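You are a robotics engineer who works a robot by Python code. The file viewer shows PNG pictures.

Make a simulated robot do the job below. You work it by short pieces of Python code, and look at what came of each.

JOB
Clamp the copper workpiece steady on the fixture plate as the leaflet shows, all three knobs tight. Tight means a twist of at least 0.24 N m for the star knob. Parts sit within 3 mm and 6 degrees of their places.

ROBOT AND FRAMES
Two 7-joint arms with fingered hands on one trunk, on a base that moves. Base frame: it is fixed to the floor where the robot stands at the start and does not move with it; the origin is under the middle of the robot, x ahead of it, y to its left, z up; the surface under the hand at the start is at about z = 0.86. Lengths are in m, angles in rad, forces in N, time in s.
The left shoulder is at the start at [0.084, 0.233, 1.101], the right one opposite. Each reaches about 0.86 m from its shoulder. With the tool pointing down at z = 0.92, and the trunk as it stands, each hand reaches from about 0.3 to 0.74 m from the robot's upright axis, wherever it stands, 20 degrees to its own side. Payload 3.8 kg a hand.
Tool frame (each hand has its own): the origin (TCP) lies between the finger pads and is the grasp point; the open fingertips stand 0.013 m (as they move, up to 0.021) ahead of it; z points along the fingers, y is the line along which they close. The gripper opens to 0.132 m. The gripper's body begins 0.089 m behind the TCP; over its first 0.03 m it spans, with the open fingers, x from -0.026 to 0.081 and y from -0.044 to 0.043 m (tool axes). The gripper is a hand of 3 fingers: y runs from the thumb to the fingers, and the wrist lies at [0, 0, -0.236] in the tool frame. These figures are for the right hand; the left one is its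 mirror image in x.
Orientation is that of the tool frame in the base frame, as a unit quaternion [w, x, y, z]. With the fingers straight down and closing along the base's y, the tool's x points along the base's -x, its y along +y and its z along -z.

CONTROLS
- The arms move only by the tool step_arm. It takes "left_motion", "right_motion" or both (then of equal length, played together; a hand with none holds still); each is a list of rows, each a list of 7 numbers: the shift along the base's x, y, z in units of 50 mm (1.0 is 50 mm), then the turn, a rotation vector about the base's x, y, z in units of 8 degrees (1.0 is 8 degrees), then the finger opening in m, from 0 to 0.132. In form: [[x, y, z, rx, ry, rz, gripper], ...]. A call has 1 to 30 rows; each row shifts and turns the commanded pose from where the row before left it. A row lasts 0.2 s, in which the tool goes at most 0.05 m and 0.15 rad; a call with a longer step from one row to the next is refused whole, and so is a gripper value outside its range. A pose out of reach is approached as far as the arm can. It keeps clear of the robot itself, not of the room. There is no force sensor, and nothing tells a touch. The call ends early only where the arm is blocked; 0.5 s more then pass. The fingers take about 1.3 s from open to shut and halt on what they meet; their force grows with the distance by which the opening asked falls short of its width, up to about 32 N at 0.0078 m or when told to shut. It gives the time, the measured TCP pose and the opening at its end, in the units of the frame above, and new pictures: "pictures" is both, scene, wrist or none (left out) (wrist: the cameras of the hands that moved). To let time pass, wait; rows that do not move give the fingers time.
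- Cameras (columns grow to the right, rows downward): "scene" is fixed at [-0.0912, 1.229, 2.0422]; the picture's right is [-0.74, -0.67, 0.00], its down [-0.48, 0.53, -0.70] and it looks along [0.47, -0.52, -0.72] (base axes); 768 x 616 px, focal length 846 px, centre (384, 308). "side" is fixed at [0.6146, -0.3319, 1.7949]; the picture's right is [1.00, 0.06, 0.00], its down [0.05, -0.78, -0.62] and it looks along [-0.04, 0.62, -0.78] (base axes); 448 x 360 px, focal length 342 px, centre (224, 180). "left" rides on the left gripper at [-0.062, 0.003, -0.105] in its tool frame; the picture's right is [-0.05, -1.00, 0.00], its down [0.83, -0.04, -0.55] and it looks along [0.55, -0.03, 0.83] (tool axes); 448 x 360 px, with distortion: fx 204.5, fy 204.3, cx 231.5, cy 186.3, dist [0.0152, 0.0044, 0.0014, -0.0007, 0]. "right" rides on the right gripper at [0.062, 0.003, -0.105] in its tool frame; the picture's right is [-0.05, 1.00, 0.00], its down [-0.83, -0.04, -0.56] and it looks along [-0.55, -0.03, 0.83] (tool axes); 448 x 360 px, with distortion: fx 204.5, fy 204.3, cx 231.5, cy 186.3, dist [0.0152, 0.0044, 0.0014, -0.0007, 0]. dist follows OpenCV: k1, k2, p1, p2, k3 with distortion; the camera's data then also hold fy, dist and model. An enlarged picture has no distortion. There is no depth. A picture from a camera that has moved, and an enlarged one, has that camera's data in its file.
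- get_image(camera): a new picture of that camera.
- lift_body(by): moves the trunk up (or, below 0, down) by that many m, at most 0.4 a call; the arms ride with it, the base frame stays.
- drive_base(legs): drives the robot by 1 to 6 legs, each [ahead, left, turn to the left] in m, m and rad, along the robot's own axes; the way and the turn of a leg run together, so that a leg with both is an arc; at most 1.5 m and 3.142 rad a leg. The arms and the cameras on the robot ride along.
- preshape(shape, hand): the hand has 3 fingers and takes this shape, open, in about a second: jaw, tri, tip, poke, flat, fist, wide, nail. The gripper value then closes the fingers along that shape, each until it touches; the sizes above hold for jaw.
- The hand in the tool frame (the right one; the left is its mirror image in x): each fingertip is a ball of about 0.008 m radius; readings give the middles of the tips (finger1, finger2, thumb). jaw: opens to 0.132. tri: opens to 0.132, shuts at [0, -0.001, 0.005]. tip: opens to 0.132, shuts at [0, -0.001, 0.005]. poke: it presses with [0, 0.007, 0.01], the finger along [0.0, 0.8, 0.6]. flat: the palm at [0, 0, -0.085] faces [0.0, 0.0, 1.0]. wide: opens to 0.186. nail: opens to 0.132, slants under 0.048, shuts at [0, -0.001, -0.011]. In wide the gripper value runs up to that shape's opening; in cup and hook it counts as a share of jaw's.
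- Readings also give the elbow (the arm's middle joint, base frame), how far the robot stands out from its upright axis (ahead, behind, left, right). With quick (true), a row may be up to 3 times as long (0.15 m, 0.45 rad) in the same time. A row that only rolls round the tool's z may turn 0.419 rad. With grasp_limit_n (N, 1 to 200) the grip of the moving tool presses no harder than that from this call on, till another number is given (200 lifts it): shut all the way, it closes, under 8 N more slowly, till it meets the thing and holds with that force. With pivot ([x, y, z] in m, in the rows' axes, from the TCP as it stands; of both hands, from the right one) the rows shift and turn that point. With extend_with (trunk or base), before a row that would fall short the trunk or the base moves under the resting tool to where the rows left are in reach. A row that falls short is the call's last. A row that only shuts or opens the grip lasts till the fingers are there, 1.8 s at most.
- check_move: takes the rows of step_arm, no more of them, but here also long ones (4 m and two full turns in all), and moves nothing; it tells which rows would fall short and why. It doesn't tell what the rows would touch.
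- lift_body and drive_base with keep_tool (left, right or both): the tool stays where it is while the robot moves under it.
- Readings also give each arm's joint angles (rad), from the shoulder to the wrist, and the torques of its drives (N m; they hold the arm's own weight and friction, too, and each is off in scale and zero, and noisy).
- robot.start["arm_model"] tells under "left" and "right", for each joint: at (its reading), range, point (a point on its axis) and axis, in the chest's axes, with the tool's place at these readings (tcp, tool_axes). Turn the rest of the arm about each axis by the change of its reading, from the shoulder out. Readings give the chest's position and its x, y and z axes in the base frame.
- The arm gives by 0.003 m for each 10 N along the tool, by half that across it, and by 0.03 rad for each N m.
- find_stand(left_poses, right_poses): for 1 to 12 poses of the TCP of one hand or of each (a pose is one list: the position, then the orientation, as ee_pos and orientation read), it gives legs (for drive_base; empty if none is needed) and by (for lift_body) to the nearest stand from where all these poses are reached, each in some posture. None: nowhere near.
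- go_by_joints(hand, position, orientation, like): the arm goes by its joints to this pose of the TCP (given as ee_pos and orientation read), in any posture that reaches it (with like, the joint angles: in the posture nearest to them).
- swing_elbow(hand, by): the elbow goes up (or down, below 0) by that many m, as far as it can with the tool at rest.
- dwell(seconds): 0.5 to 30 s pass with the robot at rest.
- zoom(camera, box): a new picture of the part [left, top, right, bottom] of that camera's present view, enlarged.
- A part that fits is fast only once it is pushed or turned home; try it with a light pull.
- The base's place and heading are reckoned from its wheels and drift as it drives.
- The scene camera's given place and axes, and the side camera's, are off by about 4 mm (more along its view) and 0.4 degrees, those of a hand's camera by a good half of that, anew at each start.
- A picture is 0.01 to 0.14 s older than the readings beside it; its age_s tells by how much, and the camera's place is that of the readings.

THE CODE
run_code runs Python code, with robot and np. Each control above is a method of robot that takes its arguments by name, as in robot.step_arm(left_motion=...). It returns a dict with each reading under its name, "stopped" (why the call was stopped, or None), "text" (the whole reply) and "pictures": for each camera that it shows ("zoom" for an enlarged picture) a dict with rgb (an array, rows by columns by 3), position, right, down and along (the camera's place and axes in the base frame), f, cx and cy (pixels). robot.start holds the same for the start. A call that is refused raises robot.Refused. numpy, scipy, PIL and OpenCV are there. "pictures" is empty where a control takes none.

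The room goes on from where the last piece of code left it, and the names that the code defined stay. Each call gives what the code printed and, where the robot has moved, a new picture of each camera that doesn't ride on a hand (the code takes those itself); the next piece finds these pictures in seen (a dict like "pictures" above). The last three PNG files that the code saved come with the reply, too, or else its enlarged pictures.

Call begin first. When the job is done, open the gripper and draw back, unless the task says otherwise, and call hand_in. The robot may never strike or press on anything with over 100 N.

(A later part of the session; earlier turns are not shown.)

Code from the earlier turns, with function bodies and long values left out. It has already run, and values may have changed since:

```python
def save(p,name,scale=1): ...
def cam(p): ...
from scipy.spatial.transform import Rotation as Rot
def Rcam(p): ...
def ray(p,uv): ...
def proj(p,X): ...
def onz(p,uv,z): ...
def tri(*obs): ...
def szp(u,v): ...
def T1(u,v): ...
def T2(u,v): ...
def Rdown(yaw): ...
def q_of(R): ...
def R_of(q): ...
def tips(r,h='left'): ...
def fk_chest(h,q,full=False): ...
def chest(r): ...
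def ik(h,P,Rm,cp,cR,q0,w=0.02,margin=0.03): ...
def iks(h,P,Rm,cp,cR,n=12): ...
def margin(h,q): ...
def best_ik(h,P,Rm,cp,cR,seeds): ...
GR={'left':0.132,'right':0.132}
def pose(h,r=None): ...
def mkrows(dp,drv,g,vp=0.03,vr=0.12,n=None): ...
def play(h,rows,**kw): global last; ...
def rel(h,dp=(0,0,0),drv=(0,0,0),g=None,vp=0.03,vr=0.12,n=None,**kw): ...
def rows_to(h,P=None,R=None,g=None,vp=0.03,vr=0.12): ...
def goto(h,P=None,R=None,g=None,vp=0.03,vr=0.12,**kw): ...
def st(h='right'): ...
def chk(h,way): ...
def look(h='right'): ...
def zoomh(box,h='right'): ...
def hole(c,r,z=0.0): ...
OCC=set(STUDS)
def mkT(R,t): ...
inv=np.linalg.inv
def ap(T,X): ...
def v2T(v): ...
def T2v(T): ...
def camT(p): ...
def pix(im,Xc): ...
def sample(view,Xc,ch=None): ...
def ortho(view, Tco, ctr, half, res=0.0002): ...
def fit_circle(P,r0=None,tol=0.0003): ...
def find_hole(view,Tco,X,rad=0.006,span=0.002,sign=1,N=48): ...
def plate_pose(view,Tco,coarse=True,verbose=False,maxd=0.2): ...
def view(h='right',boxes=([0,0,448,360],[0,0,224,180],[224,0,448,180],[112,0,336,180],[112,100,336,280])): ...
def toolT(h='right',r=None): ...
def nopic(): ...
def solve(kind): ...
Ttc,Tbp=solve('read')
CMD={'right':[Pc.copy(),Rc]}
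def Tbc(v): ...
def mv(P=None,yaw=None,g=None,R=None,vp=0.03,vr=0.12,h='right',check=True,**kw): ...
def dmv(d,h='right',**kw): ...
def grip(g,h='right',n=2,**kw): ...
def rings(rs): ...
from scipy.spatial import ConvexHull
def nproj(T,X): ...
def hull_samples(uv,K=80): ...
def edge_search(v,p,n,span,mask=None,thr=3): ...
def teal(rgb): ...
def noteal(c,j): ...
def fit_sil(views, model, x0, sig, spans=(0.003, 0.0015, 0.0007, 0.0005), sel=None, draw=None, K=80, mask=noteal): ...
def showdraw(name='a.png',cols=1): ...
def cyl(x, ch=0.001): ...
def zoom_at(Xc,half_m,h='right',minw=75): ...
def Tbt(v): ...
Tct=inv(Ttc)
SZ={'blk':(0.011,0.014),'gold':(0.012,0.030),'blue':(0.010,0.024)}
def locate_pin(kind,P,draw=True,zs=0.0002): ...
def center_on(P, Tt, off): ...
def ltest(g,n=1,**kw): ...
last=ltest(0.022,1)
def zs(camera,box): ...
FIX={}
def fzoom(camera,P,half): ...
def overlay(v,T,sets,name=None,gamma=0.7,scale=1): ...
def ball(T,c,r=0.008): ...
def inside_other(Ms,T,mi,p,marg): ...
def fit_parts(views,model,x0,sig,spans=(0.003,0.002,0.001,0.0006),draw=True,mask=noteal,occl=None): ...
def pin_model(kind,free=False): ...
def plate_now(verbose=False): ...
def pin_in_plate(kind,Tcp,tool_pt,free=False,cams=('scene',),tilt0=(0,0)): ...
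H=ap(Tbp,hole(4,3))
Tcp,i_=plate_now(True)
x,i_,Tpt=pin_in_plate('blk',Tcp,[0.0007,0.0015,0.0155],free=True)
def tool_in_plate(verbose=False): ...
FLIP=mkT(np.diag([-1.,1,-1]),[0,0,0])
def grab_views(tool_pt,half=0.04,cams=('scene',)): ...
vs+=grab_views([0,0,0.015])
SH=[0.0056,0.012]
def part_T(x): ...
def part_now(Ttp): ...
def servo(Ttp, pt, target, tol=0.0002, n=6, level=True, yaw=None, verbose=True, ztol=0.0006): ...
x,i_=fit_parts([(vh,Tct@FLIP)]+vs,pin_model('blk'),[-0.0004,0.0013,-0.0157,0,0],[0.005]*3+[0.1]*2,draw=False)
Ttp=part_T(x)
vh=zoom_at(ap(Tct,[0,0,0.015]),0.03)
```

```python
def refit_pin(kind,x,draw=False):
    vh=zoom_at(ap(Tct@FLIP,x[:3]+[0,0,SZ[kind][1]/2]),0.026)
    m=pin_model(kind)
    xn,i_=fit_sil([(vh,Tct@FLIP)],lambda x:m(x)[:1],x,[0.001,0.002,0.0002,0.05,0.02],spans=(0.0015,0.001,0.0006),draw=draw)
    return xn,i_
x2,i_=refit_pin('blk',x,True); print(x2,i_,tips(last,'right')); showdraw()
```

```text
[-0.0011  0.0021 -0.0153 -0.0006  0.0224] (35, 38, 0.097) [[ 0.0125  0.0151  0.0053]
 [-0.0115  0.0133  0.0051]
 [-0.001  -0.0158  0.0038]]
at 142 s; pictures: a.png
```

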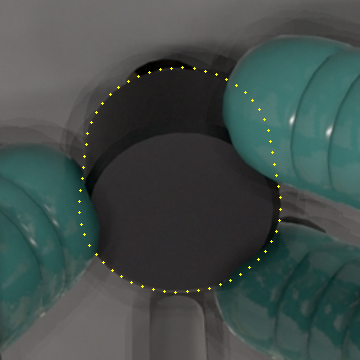

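```python
def pin_state(kind,x):
    xn,i_=refit_pin(kind,x); Tp,Tpt=part_now(part_T(xn))
    return xn,Tp,Tpt,i_
def servo2(state,pt,target,tol=0.0003,n=8,gain=0.6,ztol=0.0008):
    for k in range(n):
        Tp=state(); e=np.array(target)-ap(Tp,pt)
        print('  err mm',(e*1000).round(2),'tilt',Tp[:2,2].round(3))
        if np.hypot(*e[:2])<tol and abs(e[2])<ztol: return True
        if k==n-1: return False
        d=e*(gain if np.linalg.norm(e)<0.0015 else 1)
        dmv(Tbp[:3,:3]@d,vp=0.01)
XP=x2
def stp():
    xn,Tp,Tpt,i_=pin_state(KIND,XP); global XL; XL=xn
    return Tp
KIND='blk'
ok=servo2(stp,[0,0,-SH[1]],hole(4,3,0.0015)); print(ok)
if ok:
    for dz in (0.003,0.002):
        dmv([0,0,-dz],vp=0.002); Tp=stp(); print((ap(Tp,[0,0,-SH[1]])-hole(4,3))*1000,Tp[:2,2],XL,last['right_gripper_width'])
refit_pin(KIND,XP,True); showdraw()
```

```text
err mm [ 0.07 -1.37 -0.51] tilt [ 0.005 -0.002]
  err mm [ 0.7  -0.22  0.53] tilt [ 0.011 -0.008]
  err mm [-0.61 -0.46 -0.08] tilt [ 0.007 -0.004]
  err mm [-0.4  -0.59 -0.21] tilt [ 0.008 -0.006]
  err mm [ 0.53 -0.18 -0.13] tilt [ 0.005 -0.006]
  err mm [ 0.48 -0.17 -0.11] tilt [ 0.007 -0.006]
  err mm [ 0.42 -0.09 -0.09] tilt [ 0.007 -0.005]
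  err mm [ 0.33 -0.21  1.03] tilt [ 0.012 -0.008]
False
at 145 s; pictures: scene, side, a.png
```

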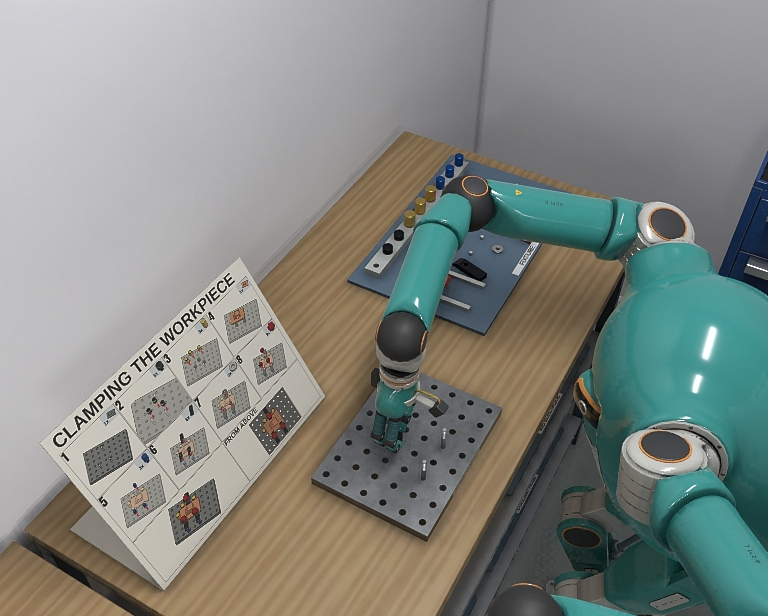

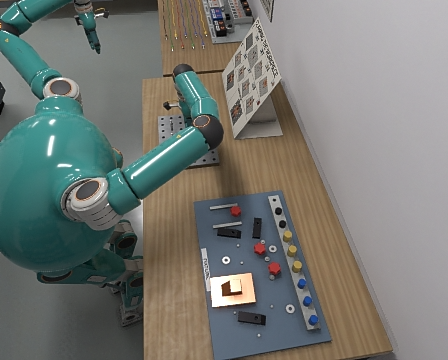

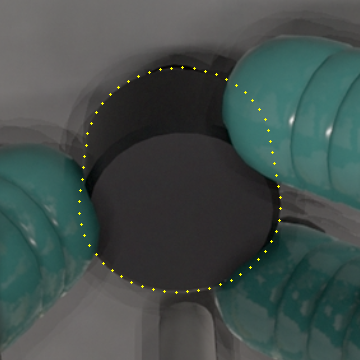

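```python
def rep(tgt):
    Tp=stp(); e=(ap(Tp,[0,0,-SH[1]])-tgt)*1000; print('tip',e.round(2),'tilt',Tp[:2,2].round(3),'inhand',XL,last['right_gripper_width']); return e
for dz in (0.0015,0.0015):
    dmv([0,0,-dz],vp=0.002); e=rep(hole(4,3))
refit_pin(KIND,XP,True); showdraw()
```

```text
tip [ 0.13 -0.01 -0.82] tilt [ 0.008 -0.009] inhand [-0.0009  0.0023 -0.0155  0.0013  0.0252] 0.0139
tip [ 0.47 -0.35 -0.96] tilt [ 0.009 -0.008] inhand [-0.0008  0.002  -0.0156  0.      0.0264] 0.0145
at 145 s; pictures: scene, side, a.png
```

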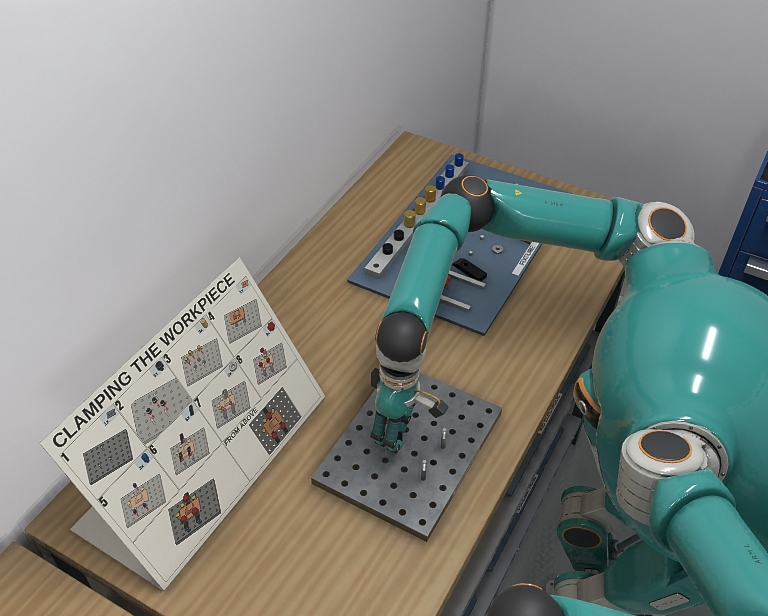

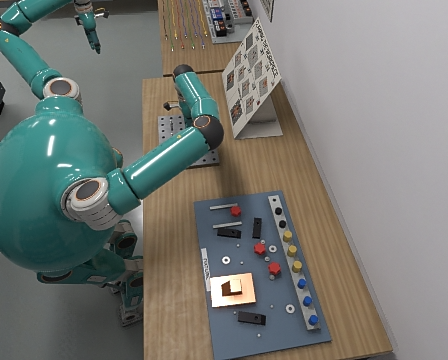

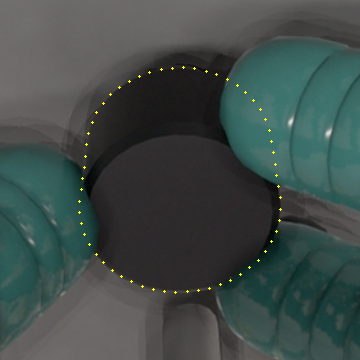

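```python
def wiggle(rad,dz=0.0,n=8,turns=1,h='right'):
    pts=[np.zeros(3)]+[np.array([rad*np.cos(a),rad*np.sin(a),0]) for a in np.arange(n*turns+1)*2*np.pi/n]+[np.zeros(3)]
    pts=[p+[0,0,dz*i/(len(pts)-1)] for i,p in enumerate(pts)]
    rows=[list((b-a)/0.05)+[0,0,0,GR[h]] for a,b in zip(pts[:-1],pts[1:])]
    play(h,rows); CMD[h][0]=CMD[h][0]+[0,0,dz]
    if last['stopped']: CMD[h]=list(pose(h))
wiggle(0.001,-0.001); e=rep(hole(4,3)); print(CMD['right'][0],pose('right')[0])
refit_pin(KIND,XP,True); showdraw()
```

```text
tip [ 0.54 -0.34 -2.74] tilt [ 0.011 -0.004] inhand [-0.0009  0.0019 -0.0155 -0.0042  0.0278] 0.0146
[0.4327 0.6097 0.9042] [0.4315 0.6096 0.9028]
at 148 s; pictures: scene, side, a.png
```

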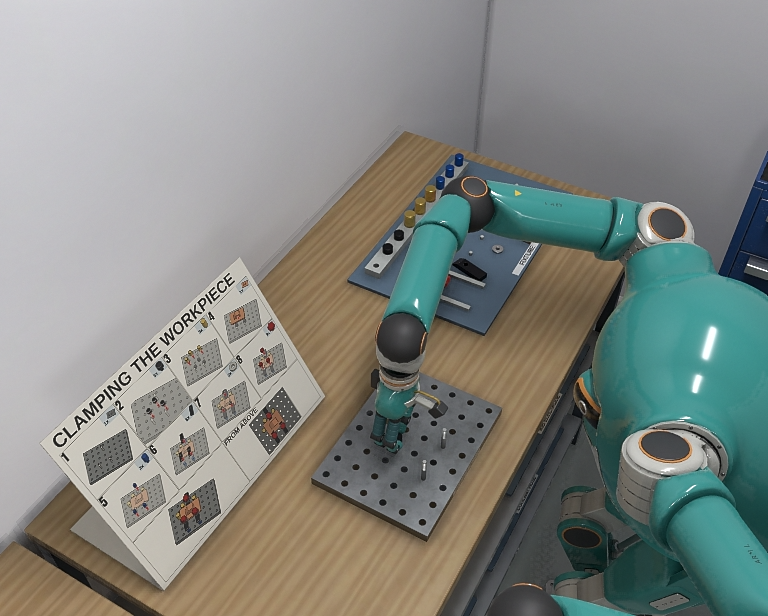

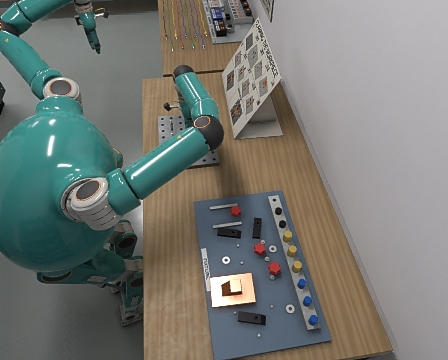

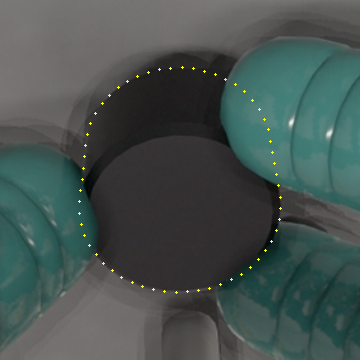

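```python
dmv(Tbp[:3,:3]@[-0.0004,0.0003,-0.003],vp=0.002); e=rep(hole(4,3))
dmv([0,0,-0.003],vp=0.002); e=rep(hole(4,3))
dmv([0,0,-0.003],vp=0.002); e=rep(hole(4,3)); print(CMD['right'][0],pose('right')[0])
refit_pin(KIND,XP,True); showdraw()
```

```text
tip [ 0.48 -0.18 -5.47] tilt [ 0.012 -0.005] inhand [-0.001   0.0019 -0.0154 -0.0024  0.0288] 0.0146
tip [-0.49  0.29 -9.22] tilt [ 0.006 -0.028] inhand [-0.0012  0.0021 -0.0152  0.0202  0.0235] 0.0146
tip [  0.2   -0.63 -12.31] tilt [0.013 0.019] inhand [-0.0006  0.0017 -0.016  -0.0254  0.0294] 0.0146
[0.4323 0.6099 0.8952] [0.4306 0.6093 0.8943]
at 150 s; pictures: scene, side, a.png
```

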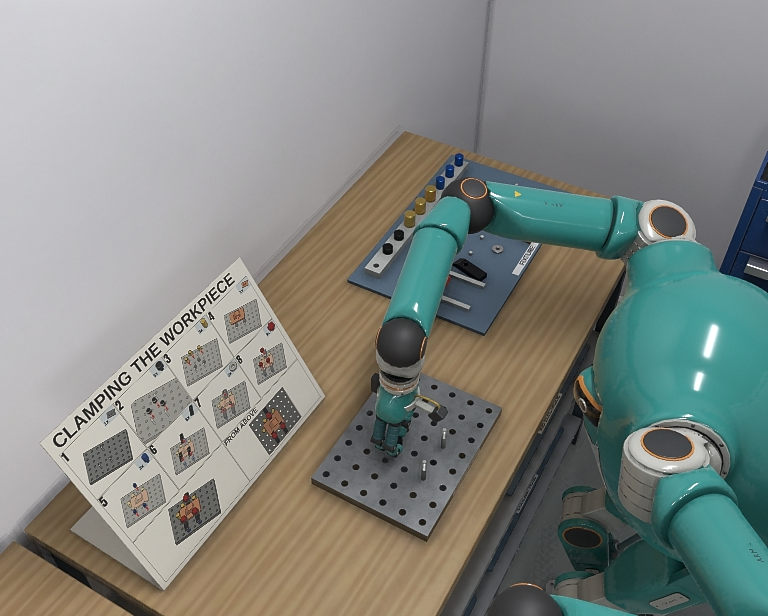

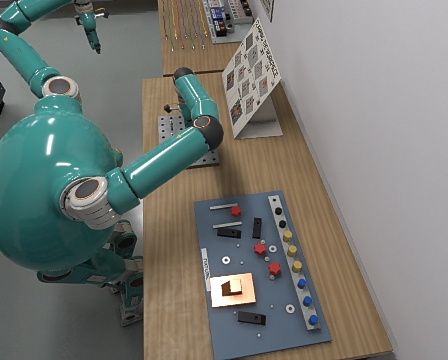

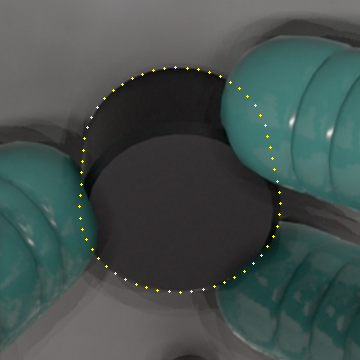

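```python
dmv([0,0,-0.001],vp=0.002); grip(0.03,n=3); dmv([0,0,0.08],vp=0.015); OCC.add((4,3))
def check_pin(kind,c,r,draw=True):
    Tcp,_=plate_now(); X=hole(c,r,SZ[kind][1])
    vh=zoom_at(ap(Tcp,X-[0,0,SZ[kind][1]/2]),0.028); vs_=fzoom('scene',ap(Tbp,X),0.04)
    x,i_=fit_sil([(vh,Tcp),(vs_,FIX['scene']@Tbp)],cyl,list(X)+list(SZ[kind]),[0.003,0.003,0.003,0.0002,0.0002],spans=(0.002,0.001,0.0006),draw=draw)
    print(kind,(c,r),'off mm',((x[:3]-X)*1000).round(2),x[3:],i_)
mv(yaw=12.3); check_pin('blk',4,3); showdraw()
```

```text
blk (4, 3) off mm [-0.23 -0.35 -0.16] [0.0109 0.0139] (147, 149, 0.043)
at 155 s; pictures: scene, side, a.png
```

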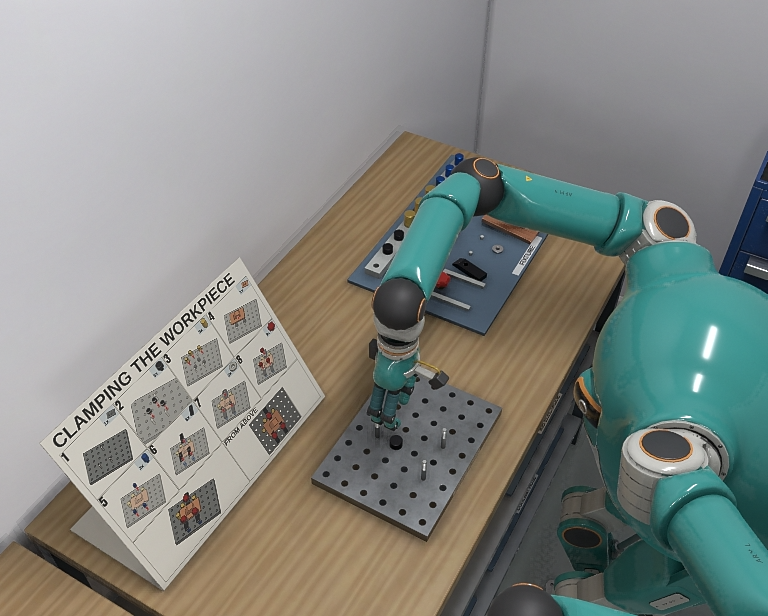

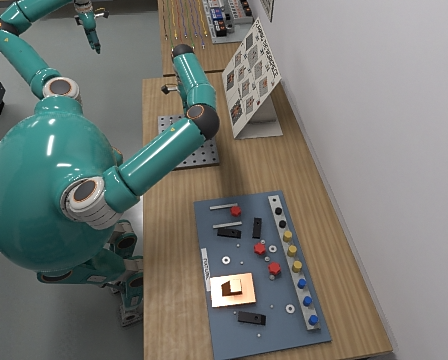

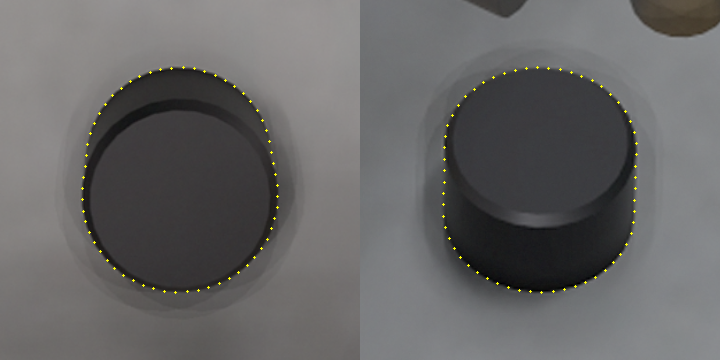

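```python
RACK0=np.array([0.7388,0.3190]); RSTEP=np.array([0.0104,-0.0469])
def yaw_now(h='right'):
    M=CMD[h][1].as_matrix(); return np.degrees(np.arctan2(-M[1,0],-M[0,0]))
def travel(P,yaw,z=0.985,g=None):
    p=CMD['right'][0]
    if p[2]<z-0.002: mv([p[0],p[1],z],vp=0.02)
    y0=yaw_now()
    if y0<-150: y0+=360
    mid=(p+np.array(P))/2
    far=np.linalg.norm(p[:2]-np.array(P)[:2])>0.2
    if far: mid[0]=max(mid[0],0.56)
    mv([mid[0],mid[1],z],(y0+yaw)/2,g=g); mv([P[0],P[1],z],yaw)
    if abs(P[2]-z)>0.001: mv(P,vp=0.02)
def pick_pin(kind,k,top_in_tool,yaw=-77.7,lim=10):
    zt=0.8865+SZ[kind][1]; P=np.r_[RACK0+RSTEP*k,zt]
    travel([P[0]+0.0005,P[1]-0.001,zt+0.025],yaw,g=0.04)
    x,i_,Tt=locate_pin(kind,P,zs=0.0005,draw=False); d=center_on(x,Tt,(0.0003,0.0015)); print(x,i_,d)
    assert i_[0]>40 and np.hypot(*d[:2])<0.008
    dmv([d[0],d[1],0]); mv([*CMD['right'][0][:2],zt+top_in_tool+0.0008],vp=0.008)
    for j in range(3):
        x,i_,Tt=locate_pin(kind,x[:3],zs=0.0005,draw=False); d=center_on(x,Tt,(0.0003,0.0015)); print(x,i_,'in tool',ap(inv(Tt),x[:3]))
        if np.hypot(*d[:2])<0.0006: break
        dmv([d[0]*0.8,d[1]*0.8,0])
    grip(0.0,grasp_limit_n=lim); print(last['right_gripper_width'],tips(last,'right').ravel())
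    dmv([0,0,0.02],vp=0.004); dmv([0,0,0.02],vp=0.01); print(last['right_gripper_width'])
def inspect_pin(kind,top_in_tool,at=(0.43,0.60,0.985)):
    zb=top_in_tool+SZ[kind][1]
    travel(at,-60,z=max(0.985,at[2])); vs=grab_views([0,0,zb]); mv(yaw=30); mv(yaw=120); vs+=grab_views([0,0,zb])
    vh=zoom_at(ap(Tct,[0,0,zb-SZ[kind][1]/2]),0.028)
    x,i_=fit_parts([(vh,Tct@FLIP)]+vs,pin_model(kind),[-0.0005,0.0015,-zb,0,0],[0.005]*3+[0.1]*2); print('in hand',x,i_)
    return x
pick_pin('blk',1,0.0015); XP=inspect_pin('blk',0.0015); showdraw()
```

```text
[0.7498 0.2722 0.9005 0.0111 0.0139] (77, 78, 0.054) [-0.     -0.0003 -0.0251]
[0.7501 0.2718 0.9005 0.011  0.0137] (75, 78, 0.05) in tool [0.0004 0.0022 0.0024]
[0.7497 0.2725 0.9004 0.0108 0.0136] (76, 76, 0.042) in tool [0.0018 0.0006 0.0007]
[0.7483 0.2724 0.9004 0.0111 0.0138] (74, 76, 0.061) in tool [-0.0007  0.0022  0.0026]
0.014 [ 0.0118  0.0143  0.005  -0.0119  0.014   0.0052 -0.0008 -0.0161  0.0034]
0.014
in hand [-0.0016  0.0007 -0.0153  0.0111  0.0141] (94, 113, 0.081)
at 180 s; pictures: scene, side, a.png
```

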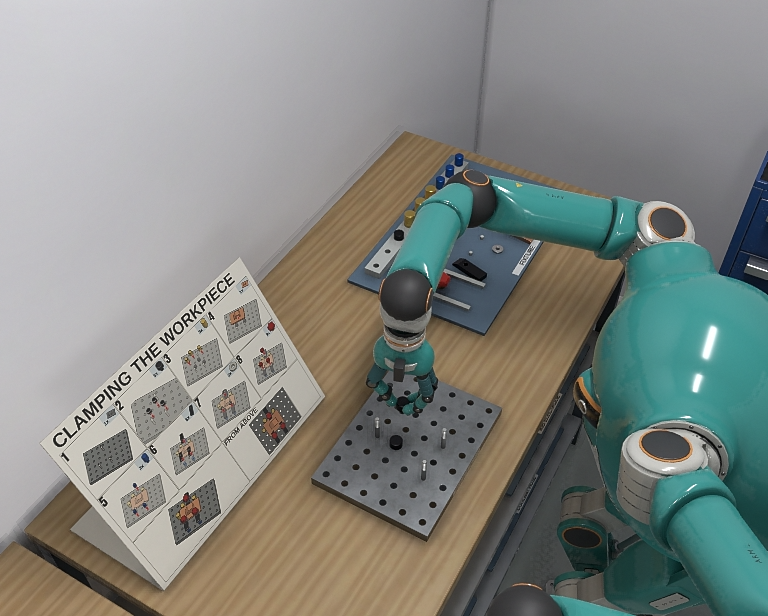

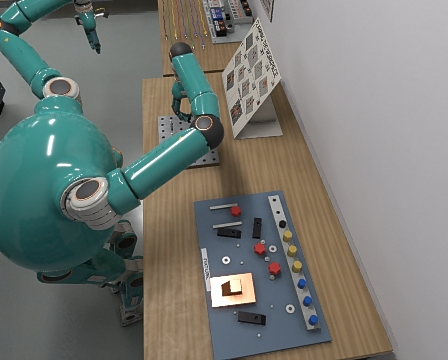

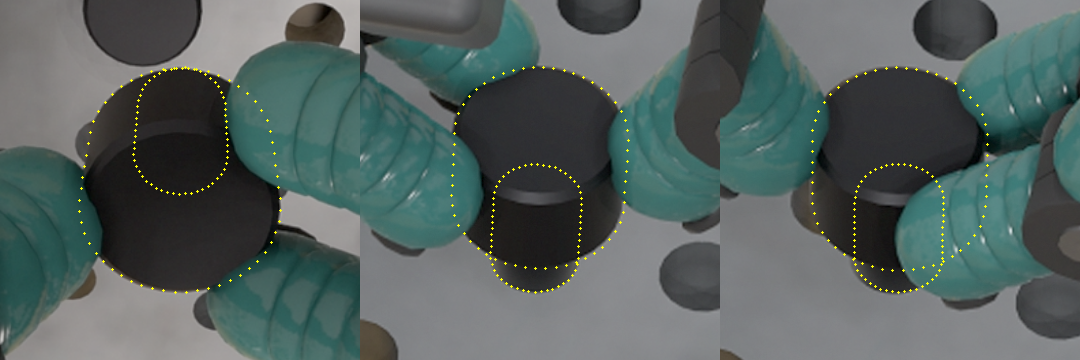

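```python
def level_R(Ttp,yaw):
    # tool orientation (base frame) which puts the part's z upright at the given tool yaw
    R0=Rdown(np.radians(yaw)); z=R0.apply(Ttp[:3,2]); return Rot.from_rotvec(np.cross(z,[0,0,1]))*R0
def approach_pin(kind,c,r,yaw):
    global KIND; KIND=kind
    Ttp=part_T(XP); R=level_R(Ttp,yaw); tip=ap(Ttp,[0,0,-SH[1]])
    Pt=ap(Tbp,hole(c,r))-R.apply(tip)+[0.001,-0.0005,0.001]
    y0=yaw_now(); z=CMD['right'][0][2]
    mv([Pt[0],Pt[1],z],(y0+yaw)/2); mv(R=R); mv(Pt+[0,0,0.03],vp=0.02)
    servo2(stp,[0,0,-SH[1]],hole(c,r,0.012),tol=0.001,n=2,ztol=0.002)
    return servo2(stp,[0,0,-SH[1]],hole(c,r,0.0018),tol=0.00045,n=10,ztol=0.001)
def insert_pin(c,r):
    e=rep(hole(c,r)); dmv([0,0,-(e[2]/1000+0.001)],vp=0.002); wiggle(0.0008,-0.002); e=rep(hole(c,r))
    if e[2]>-2.0 or abs(XL[2]-XP[2])>0.0008 or abs(XL[3]-XP[3])>0.05 or np.hypot(*e[:2])>1.2: print('check'); return False
    for k in range(6):
        rem=SH[1]+e[2]/1000
        if rem<0.0007: break
        dmv(Tbp[:3,:3]@[-e[0]*0.0005,-e[1]*0.0005,-min(0.0035,rem+0.0003)],vp=0.002); e0=e; e=rep(hole(c,r))
        if e[2]>e0[2]-0.3*min(3.5,rem*1000) and rem>0.002 or np.hypot(*e[:2])>1.8: print('check'); return False
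    return True
def release_pin(kind,c,r,g=0.03):
    dmv([0,0,-0.001],vp=0.002); grip(g,n=3); mv([*CMD['right'][0][:2],0.985],vp=0.015); OCC.add((c,r)); check_pin(kind,c,r)
if approach_pin('blk',3,4,12.3) and insert_pin(3,4): release_pin('blk',3,4)
else: refit_pin(KIND,XP,True)
showdraw()
```

```text
err mm [  1.19  -0.13 -17.86] tilt [-0.009  0.007]
  err mm [ 0.35  0.83 -0.68] tilt [-0.008  0.003]
  err mm [  0.36   0.82 -10.87] tilt [-0.008  0.003]
  err mm [ 0.39  1.   -1.34] tilt [-0.006  0.003]
  err mm [-0.51 -0.81  0.78] tilt [0.001 0.001]
  err mm [0.   0.6  0.75] tilt [-0.  0.]
  err mm [-0.05  0.56  0.81] tilt [0.001 0.   ]
  err mm [-0.68 -0.85  0.04] tilt [-0.002 -0.001]
  err mm [ 0.42 -0.45  0.04] tilt [-0.002 -0.004]
  err mm [ 0.33 -0.41  0.07] tilt [-0.002 -0.003]
  err mm [-0.34  0.55  0.27] tilt [-0.005 -0.001]
  err mm [-0.22  0.56  0.32] tilt [ 0.001 -0.   ]
at 190 s; pictures: scene, side, a.png
```

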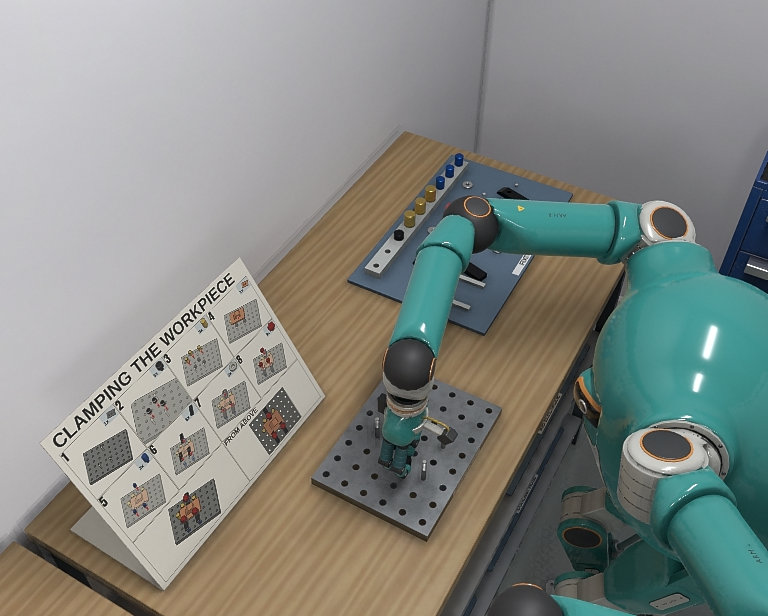

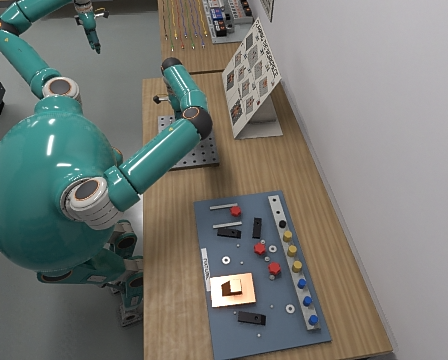

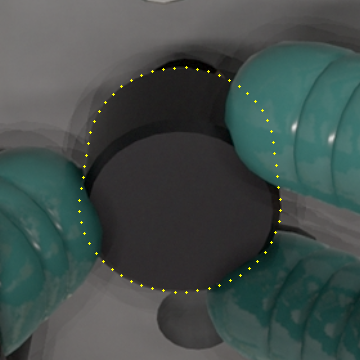

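```python
if insert_pin(3,4): release_pin('blk',3,4)
else: refit_pin(KIND,XP,True)
showdraw()
```

```text
tip [ 0.24 -0.46  1.52] tilt [-0.003 -0.005] inhand [-0.0016  0.0008 -0.0153  0.0174  0.0144] 0.0139
tip [-0.49 -0.18 -2.36] tilt [-0.005 -0.004] inhand [-0.0013  0.0009 -0.0154  0.0161  0.0126] 0.014
tip [ 0.22  0.15 -5.7 ] tilt [-0.009  0.003] inhand [-0.0014  0.0007 -0.0154  0.0101  0.0087] 0.014
tip [-0.93  1.26 -7.76] tilt [-0.017 -0.029] inhand [-0.0023  0.0009 -0.014   0.0425 -0.0003] 0.014
tip [  0.81   0.22 -12.57] tilt [-0.006  0.003] inhand [-0.0015  0.0007 -0.0154  0.0094  0.0111] 0.0141
blk (3, 4) off mm [ 0.17  0.16 -0.07] [0.0109 0.0139] (154, 155, 0.042)
at 199 s; pictures: scene, side, a.png
```

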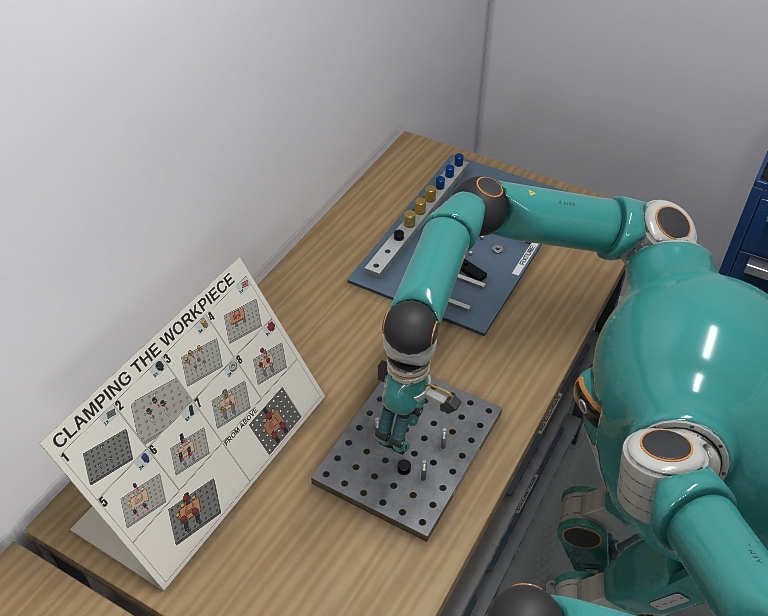

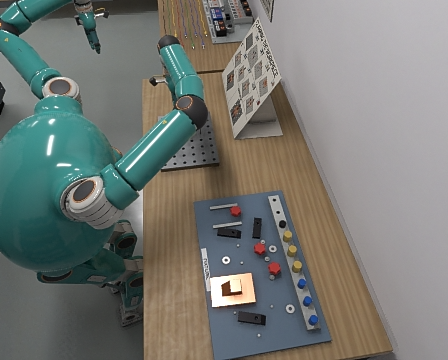

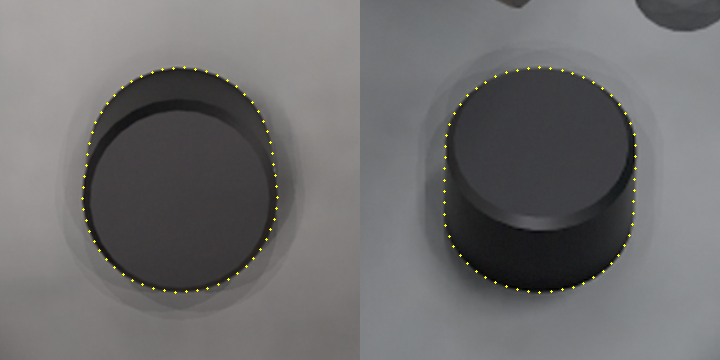

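```python
def approach_pin(kind,c,r,yaw):
    global KIND; KIND=kind
    Ttp=part_T(XP); R=level_R(Ttp,yaw); tip=ap(Ttp,[0,0,-SH[1]])
    Pt=ap(Tbp,hole(c,r))-R.apply(tip)+[0.001,-0.0005,0.001]
    y0=yaw_now(); z=CMD['right'][0][2]
    mv([Pt[0],Pt[1],z],(y0+yaw)/2); mv(R=R); mv(Pt+[0,0,0.03],vp=0.02)
    servo2(stp,[0,0,-SH[1]],hole(c,r,0.012),tol=0.001,n=2,ztol=0.002)
    return servo2(stp,[0,0,-SH[1]],hole(c,r,0.0018),tol=0.0007,n=10,ztol=0.001,gain=0.4)
def refit_pin(kind,x,draw=False):
    vh=zoom_at(ap(Tct@FLIP,x[:3]+[0,0,SZ[kind][1]/2]),0.03)
    m=pin_model(kind)
    xn,i_=fit_sil([(vh,Tct@FLIP)],lambda x:m(x)[:1],x,[0.0006,0.002,0.0001,0.02,0.01],spans=(0.0012,0.0006),draw=draw)
    return xn,i_
def do_pin(kind,k,c,r,yaw,top):
    global XP
    pick_pin(kind,k,top); XP=inspect_pin(kind,top,at=(0.43,0.60,0.985+SZ[kind][1]-0.014))
    if approach_pin(kind,c,r,yaw) and insert_pin(c,r): release_pin(kind,c,r,g=2*SZ[kind][0]+0.008)
    else: refit_pin(KIND,XP,True); print('NOT DONE')
    showdraw()
do_pin('blk',2,5,4,12.3,0.0015)
```

```text
[0.7603 0.2245 0.9005 0.0111 0.0139] (75, 77, 0.05) [ 0.0012  0.0008 -0.0251]
[0.7592 0.2257 0.9004 0.0109 0.0137] (74, 75, 0.048) in tool [0.0012 0.0005 0.0015]
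[0.7602 0.2265 0.9004 0.011  0.0136] (76, 78, 0.056) in tool [0.001  0.0019 0.0017]
[0.7608 0.2256 0.9003 0.0109 0.0136] (75, 78, 0.054) in tool [0.0009 0.0009 0.0009]
0.012 [ 0.0122  0.0142  0.0049 -0.0112  0.0137  0.0051  0.0004 -0.0158  0.0037]
0.012
in hand [-0.0002  0.0023 -0.0155 -0.0237  0.0067] (118, 126, 0.137)
  err mm [  0.54   1.91 -18.81] tilt [ 0.    -0.008]
  err mm [ 0.46  0.76 -0.3 ] tilt [ 0.002 -0.016]
  err mm [  0.47   0.78 -10.51] tilt [ 0.002 -0.014]
  err mm [ 0.58 -0.43  1.25] tilt [ 0.004 -0.011]
  err mm [0.12 0.23 0.01] tilt [ 0.003 -0.019]
tip [-0.11 -0.25  1.79] tilt [ 0.003 -0.018] inhand [ 0.      0.0021 -0.0155 -0.0087  0.0075] 0.012
tip [ 0.14 -0.45 -3.14] tilt [ 0.002 -0.006] inhand [ 0.0001  0.002  -0.0155 -0.0215  0.0065] 0.0121
tip [ 0.02  0.24 -6.92] tilt [ 0.003 -0.002] inhand [ 0.0001  0.0019 -0.0155 -0.0249  0.0071] 0.0121
tip [ 0.11  0.2  -9.7 ] tilt [ 0.003 -0.001] inhand [ 0.0001  0.0019 -0.0155 -0.0263  0.0073] 0.0121
tip [  0.16  -0.16 -12.67] tilt [ 0.003 -0.001] inhand [ 0.0002  0.0019 -0.0155 -0.0261  0.0067] 0.0121
blk (5, 4) off mm [-0.27 -0.13 -0.01] [0.0109 0.0139] (152, 152, 0.041)
at 240 s; pictures: scene, side, a.png
```

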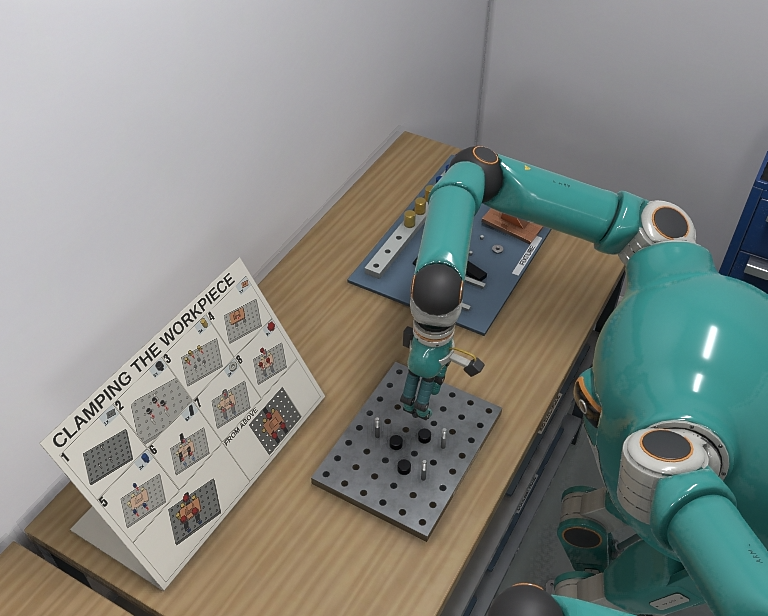

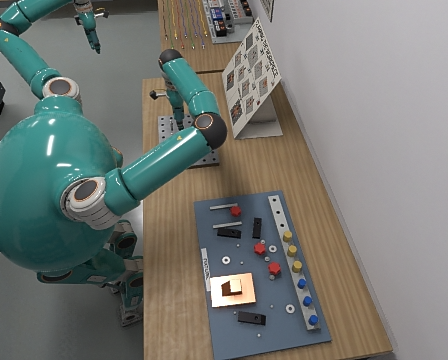

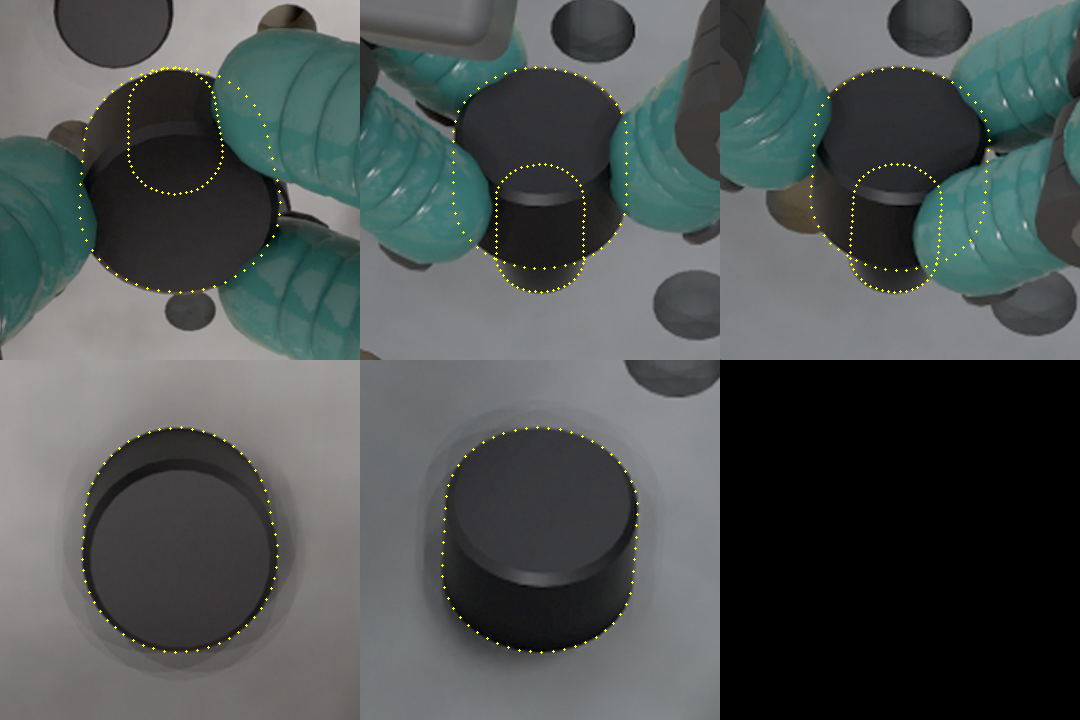

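```python
pick_pin('gold',3,-0.003); XP=inspect_pin('gold',-0.003,at=(0.43,0.60,1.0)); showdraw()
```

```text
[0.7706 0.1779 0.9164 0.0118 0.0299] (69, 74, 0.044) [ 0.0011  0.0016 -0.0246]
[0.7715 0.1798 0.9163 0.0118 0.0296] (66, 72, 0.077) in tool [ 0.0008  0.0012 -0.0021]
0.0143 [ 0.0121  0.0153  0.0073 -0.0122  0.014   0.0051  0.0001 -0.0171  0.0045]
0.0148
in hand [-0.0012  0.0014 -0.0279 -0.0028  0.0048] (112, 151, 0.109)
at 264 s; pictures: scene, side, a.png
```

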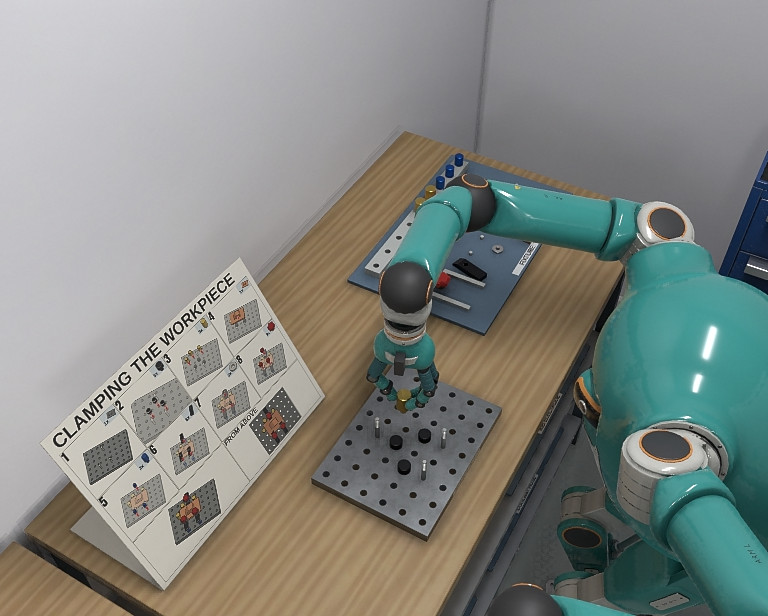

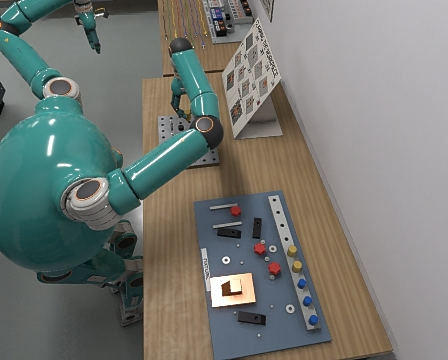

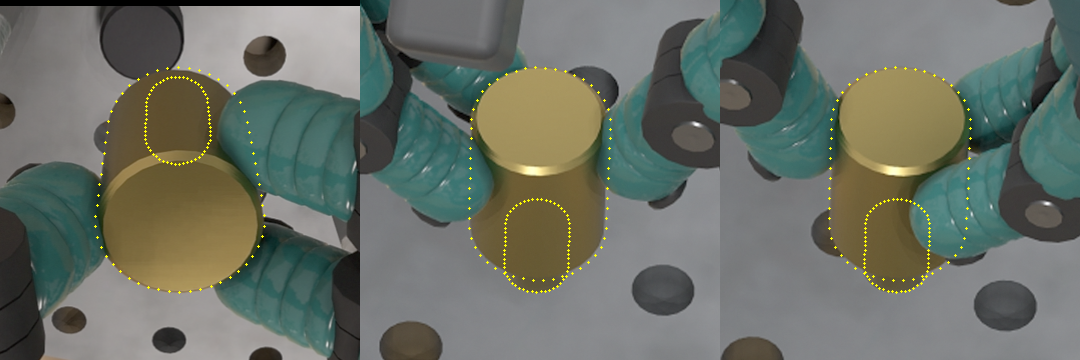

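```python
for nm,P_ in (('gold',[0.7795,0.1312,0.917,0.0115,0.03]),('gold',[0.790,0.0845,0.917,0.0115,0.03]),('blue',[0.8003,0.0376,0.911,0.010,0.024]),('blue',[0.8107,-0.0093,0.911,0.010,0.024]),('blue',[0.821,-0.056,0.911,0.010,0.024])):
    x,i_=fit_sil([(fzoom('scene',P_[:3],0.04),FIX['scene']),(fzoom('side',P_[:3],0.06),FIX['side'])],cyl,P_,[0.01]*5,spans=(0.004,0.003,0.002,0.001)); print(nm,x,i_)
nopic()
```

```text
gold [0.7799 0.1314 0.9171 0.0116 0.0305] (94, 111, 0.074)
gold [0.7906 0.0846 0.917  0.0117 0.0301] (99, 121, 0.074)
blue [0.8013 0.0377 0.911  0.0099 0.024 ] (139, 148, 0.081)
blue [ 0.8119 -0.009   0.911   0.0099  0.024 ] (136, 142, 0.072)
blue [ 0.8225 -0.056   0.9109  0.0099  0.0239] (145, 150, 0.068)
at 264 s; pictures: a.png
```

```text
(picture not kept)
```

```python
SZ['gold']=(0.0118,0.030); SZ['blue']=(0.0099,0.024); SZ['blk']=(0.0109,0.014); RACK0=np.array([0.7390,0.3195]); RSTEP=np.array([0.0106,-0.0468])
XP=inspect_pin('gold',-0.002,at=(0.43,0.60,1.0))
if approach_pin('gold',2,3,12.3) and insert_pin(2,3): release_pin('gold',2,3,g=0.032)
else: refit_pin(KIND,XP,True); print('NOT DONE')
showdraw()
```

```text
in hand [-0.0013  0.0005 -0.0272 -0.029   0.0005] (122, 145, 0.104)
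  err mm [  1.62   0.95 -18.  ] tilt [-0.009  0.011]
  err mm [0.81 0.46 0.44] tilt [-0.009  0.014]
  err mm [ 0.84  0.41 -9.76] tilt [-0.008  0.012]
  err mm [-1.08 -0.54  0.03] tilt [-0.01   0.013]
  err mm [-0.   -0.03 -0.31] tilt [-0.008  0.016]
tip [-0.    0.09  2.11] tilt [-0.008  0.013] inhand [-0.0012  0.0003 -0.0272 -0.0414 -0.0076] 0.0156
tip [ 0.72 -0.43 -2.27] tilt [-0.001  0.004] inhand [-0.0015  0.0004 -0.0272 -0.0333  0.0002] 0.0155
tip [ 0.18 -0.6  -5.44] tilt [-0.002  0.011] inhand [-0.0014  0.0004 -0.0272 -0.0407 -0.0005] 0.0155
tip [-0.   -0.   -8.94] tilt [-0.007  0.02 ] inhand [-0.0013  0.0002 -0.0272 -0.0485 -0.0052] 0.0155
tip [  0.34   0.27 -12.32] tilt [-0.01  -0.001] inhand [-0.0013  0.0004 -0.0272 -0.0277 -0.0094] 0.0155
gold (2, 3) off mm [-0.11  0.21 -1.46] [0.0117 0.0286] (123, 137, 0.079)
at 293 s; pictures: scene, side, a.png
```

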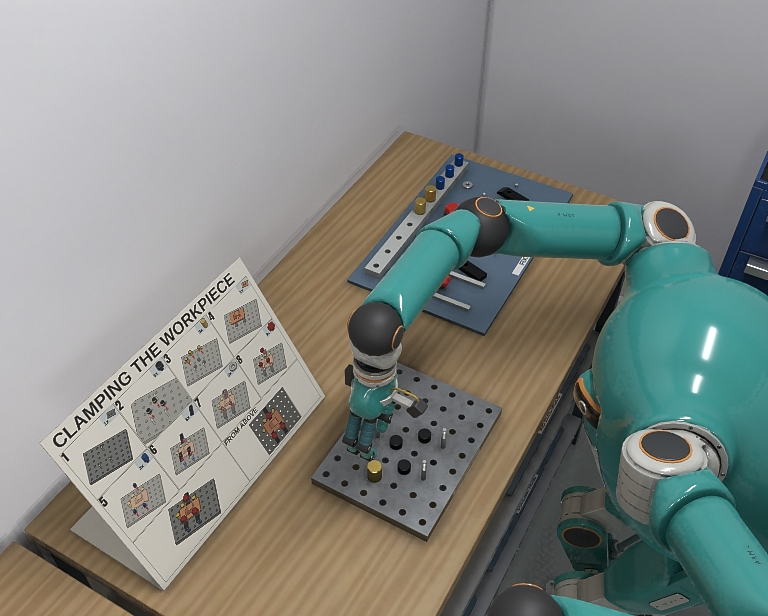

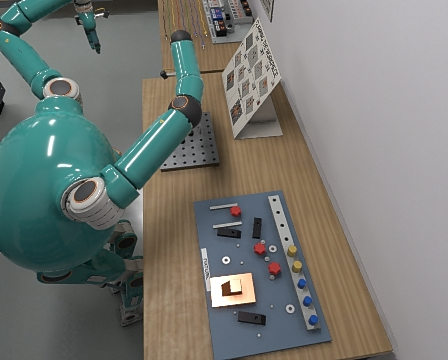

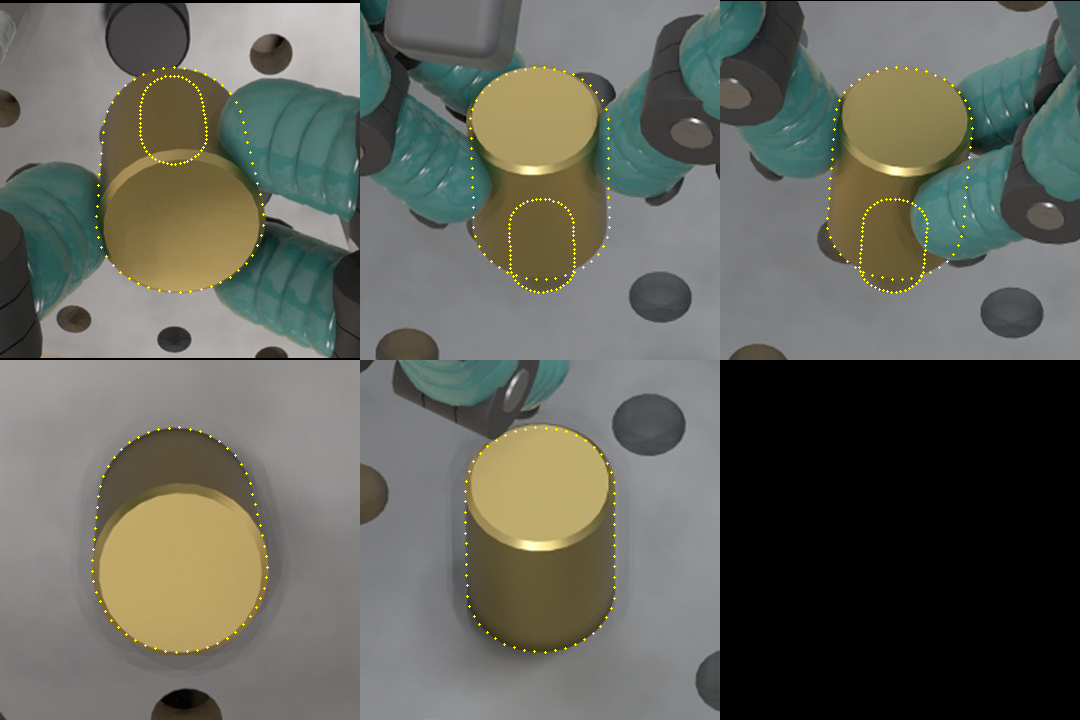

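```python
do_pin('gold',4,3,2,-77.7,-0.003)
```

```text
[0.7808 0.1326 0.9164 0.0117 0.0287] (62, 72, 0.09) [ 0.0011  0.0017 -0.0233]
[0.7814 0.1325 0.9164 0.0117 0.0292] (57, 65, 0.07) in tool [ 0.0005  0.0005 -0.0036]
[0.7814 0.1323 0.9163 0.0117 0.0293] (62, 68, 0.075) in tool [ 0.0001  0.0005 -0.0032]
[0.7808 0.1338 0.9162 0.0117 0.0293] (63, 68, 0.061) in tool [ 0.0001  0.0024 -0.003 ]
0.0158 [ 0.0115  0.0135  0.0051 -0.0118  0.015   0.0053 -0.0002 -0.0167  0.0035]
0.0156
in hand [ 0.0004  0.001  -0.0267 -0.0132 -0.0061] (84, 141, 0.104)
  err mm [  1.68   0.36 -18.31] tilt [0.01  0.007]
  err mm [-0.32  0.28  0.97] tilt [0.008 0.013]
  err mm [-0.18  0.31 -8.7 ] tilt [0.014 0.001]
  err mm [ 0.37 -0.23 -1.  ] tilt [0.007 0.013]
tip [-0.51  0.19  2.19] tilt [0.012 0.001] inhand [ 0.0019  0.0011 -0.0285 -0.0296 -0.0039] 0.0153
tip [-0.55 -0.91 -4.13] tilt [ 0.006 -0.002] inhand [ 0.0019  0.0013 -0.0285 -0.0221 -0.0007] 0.0153
check
NOT DONE
at 331 s; pictures: scene, side, a.png
```

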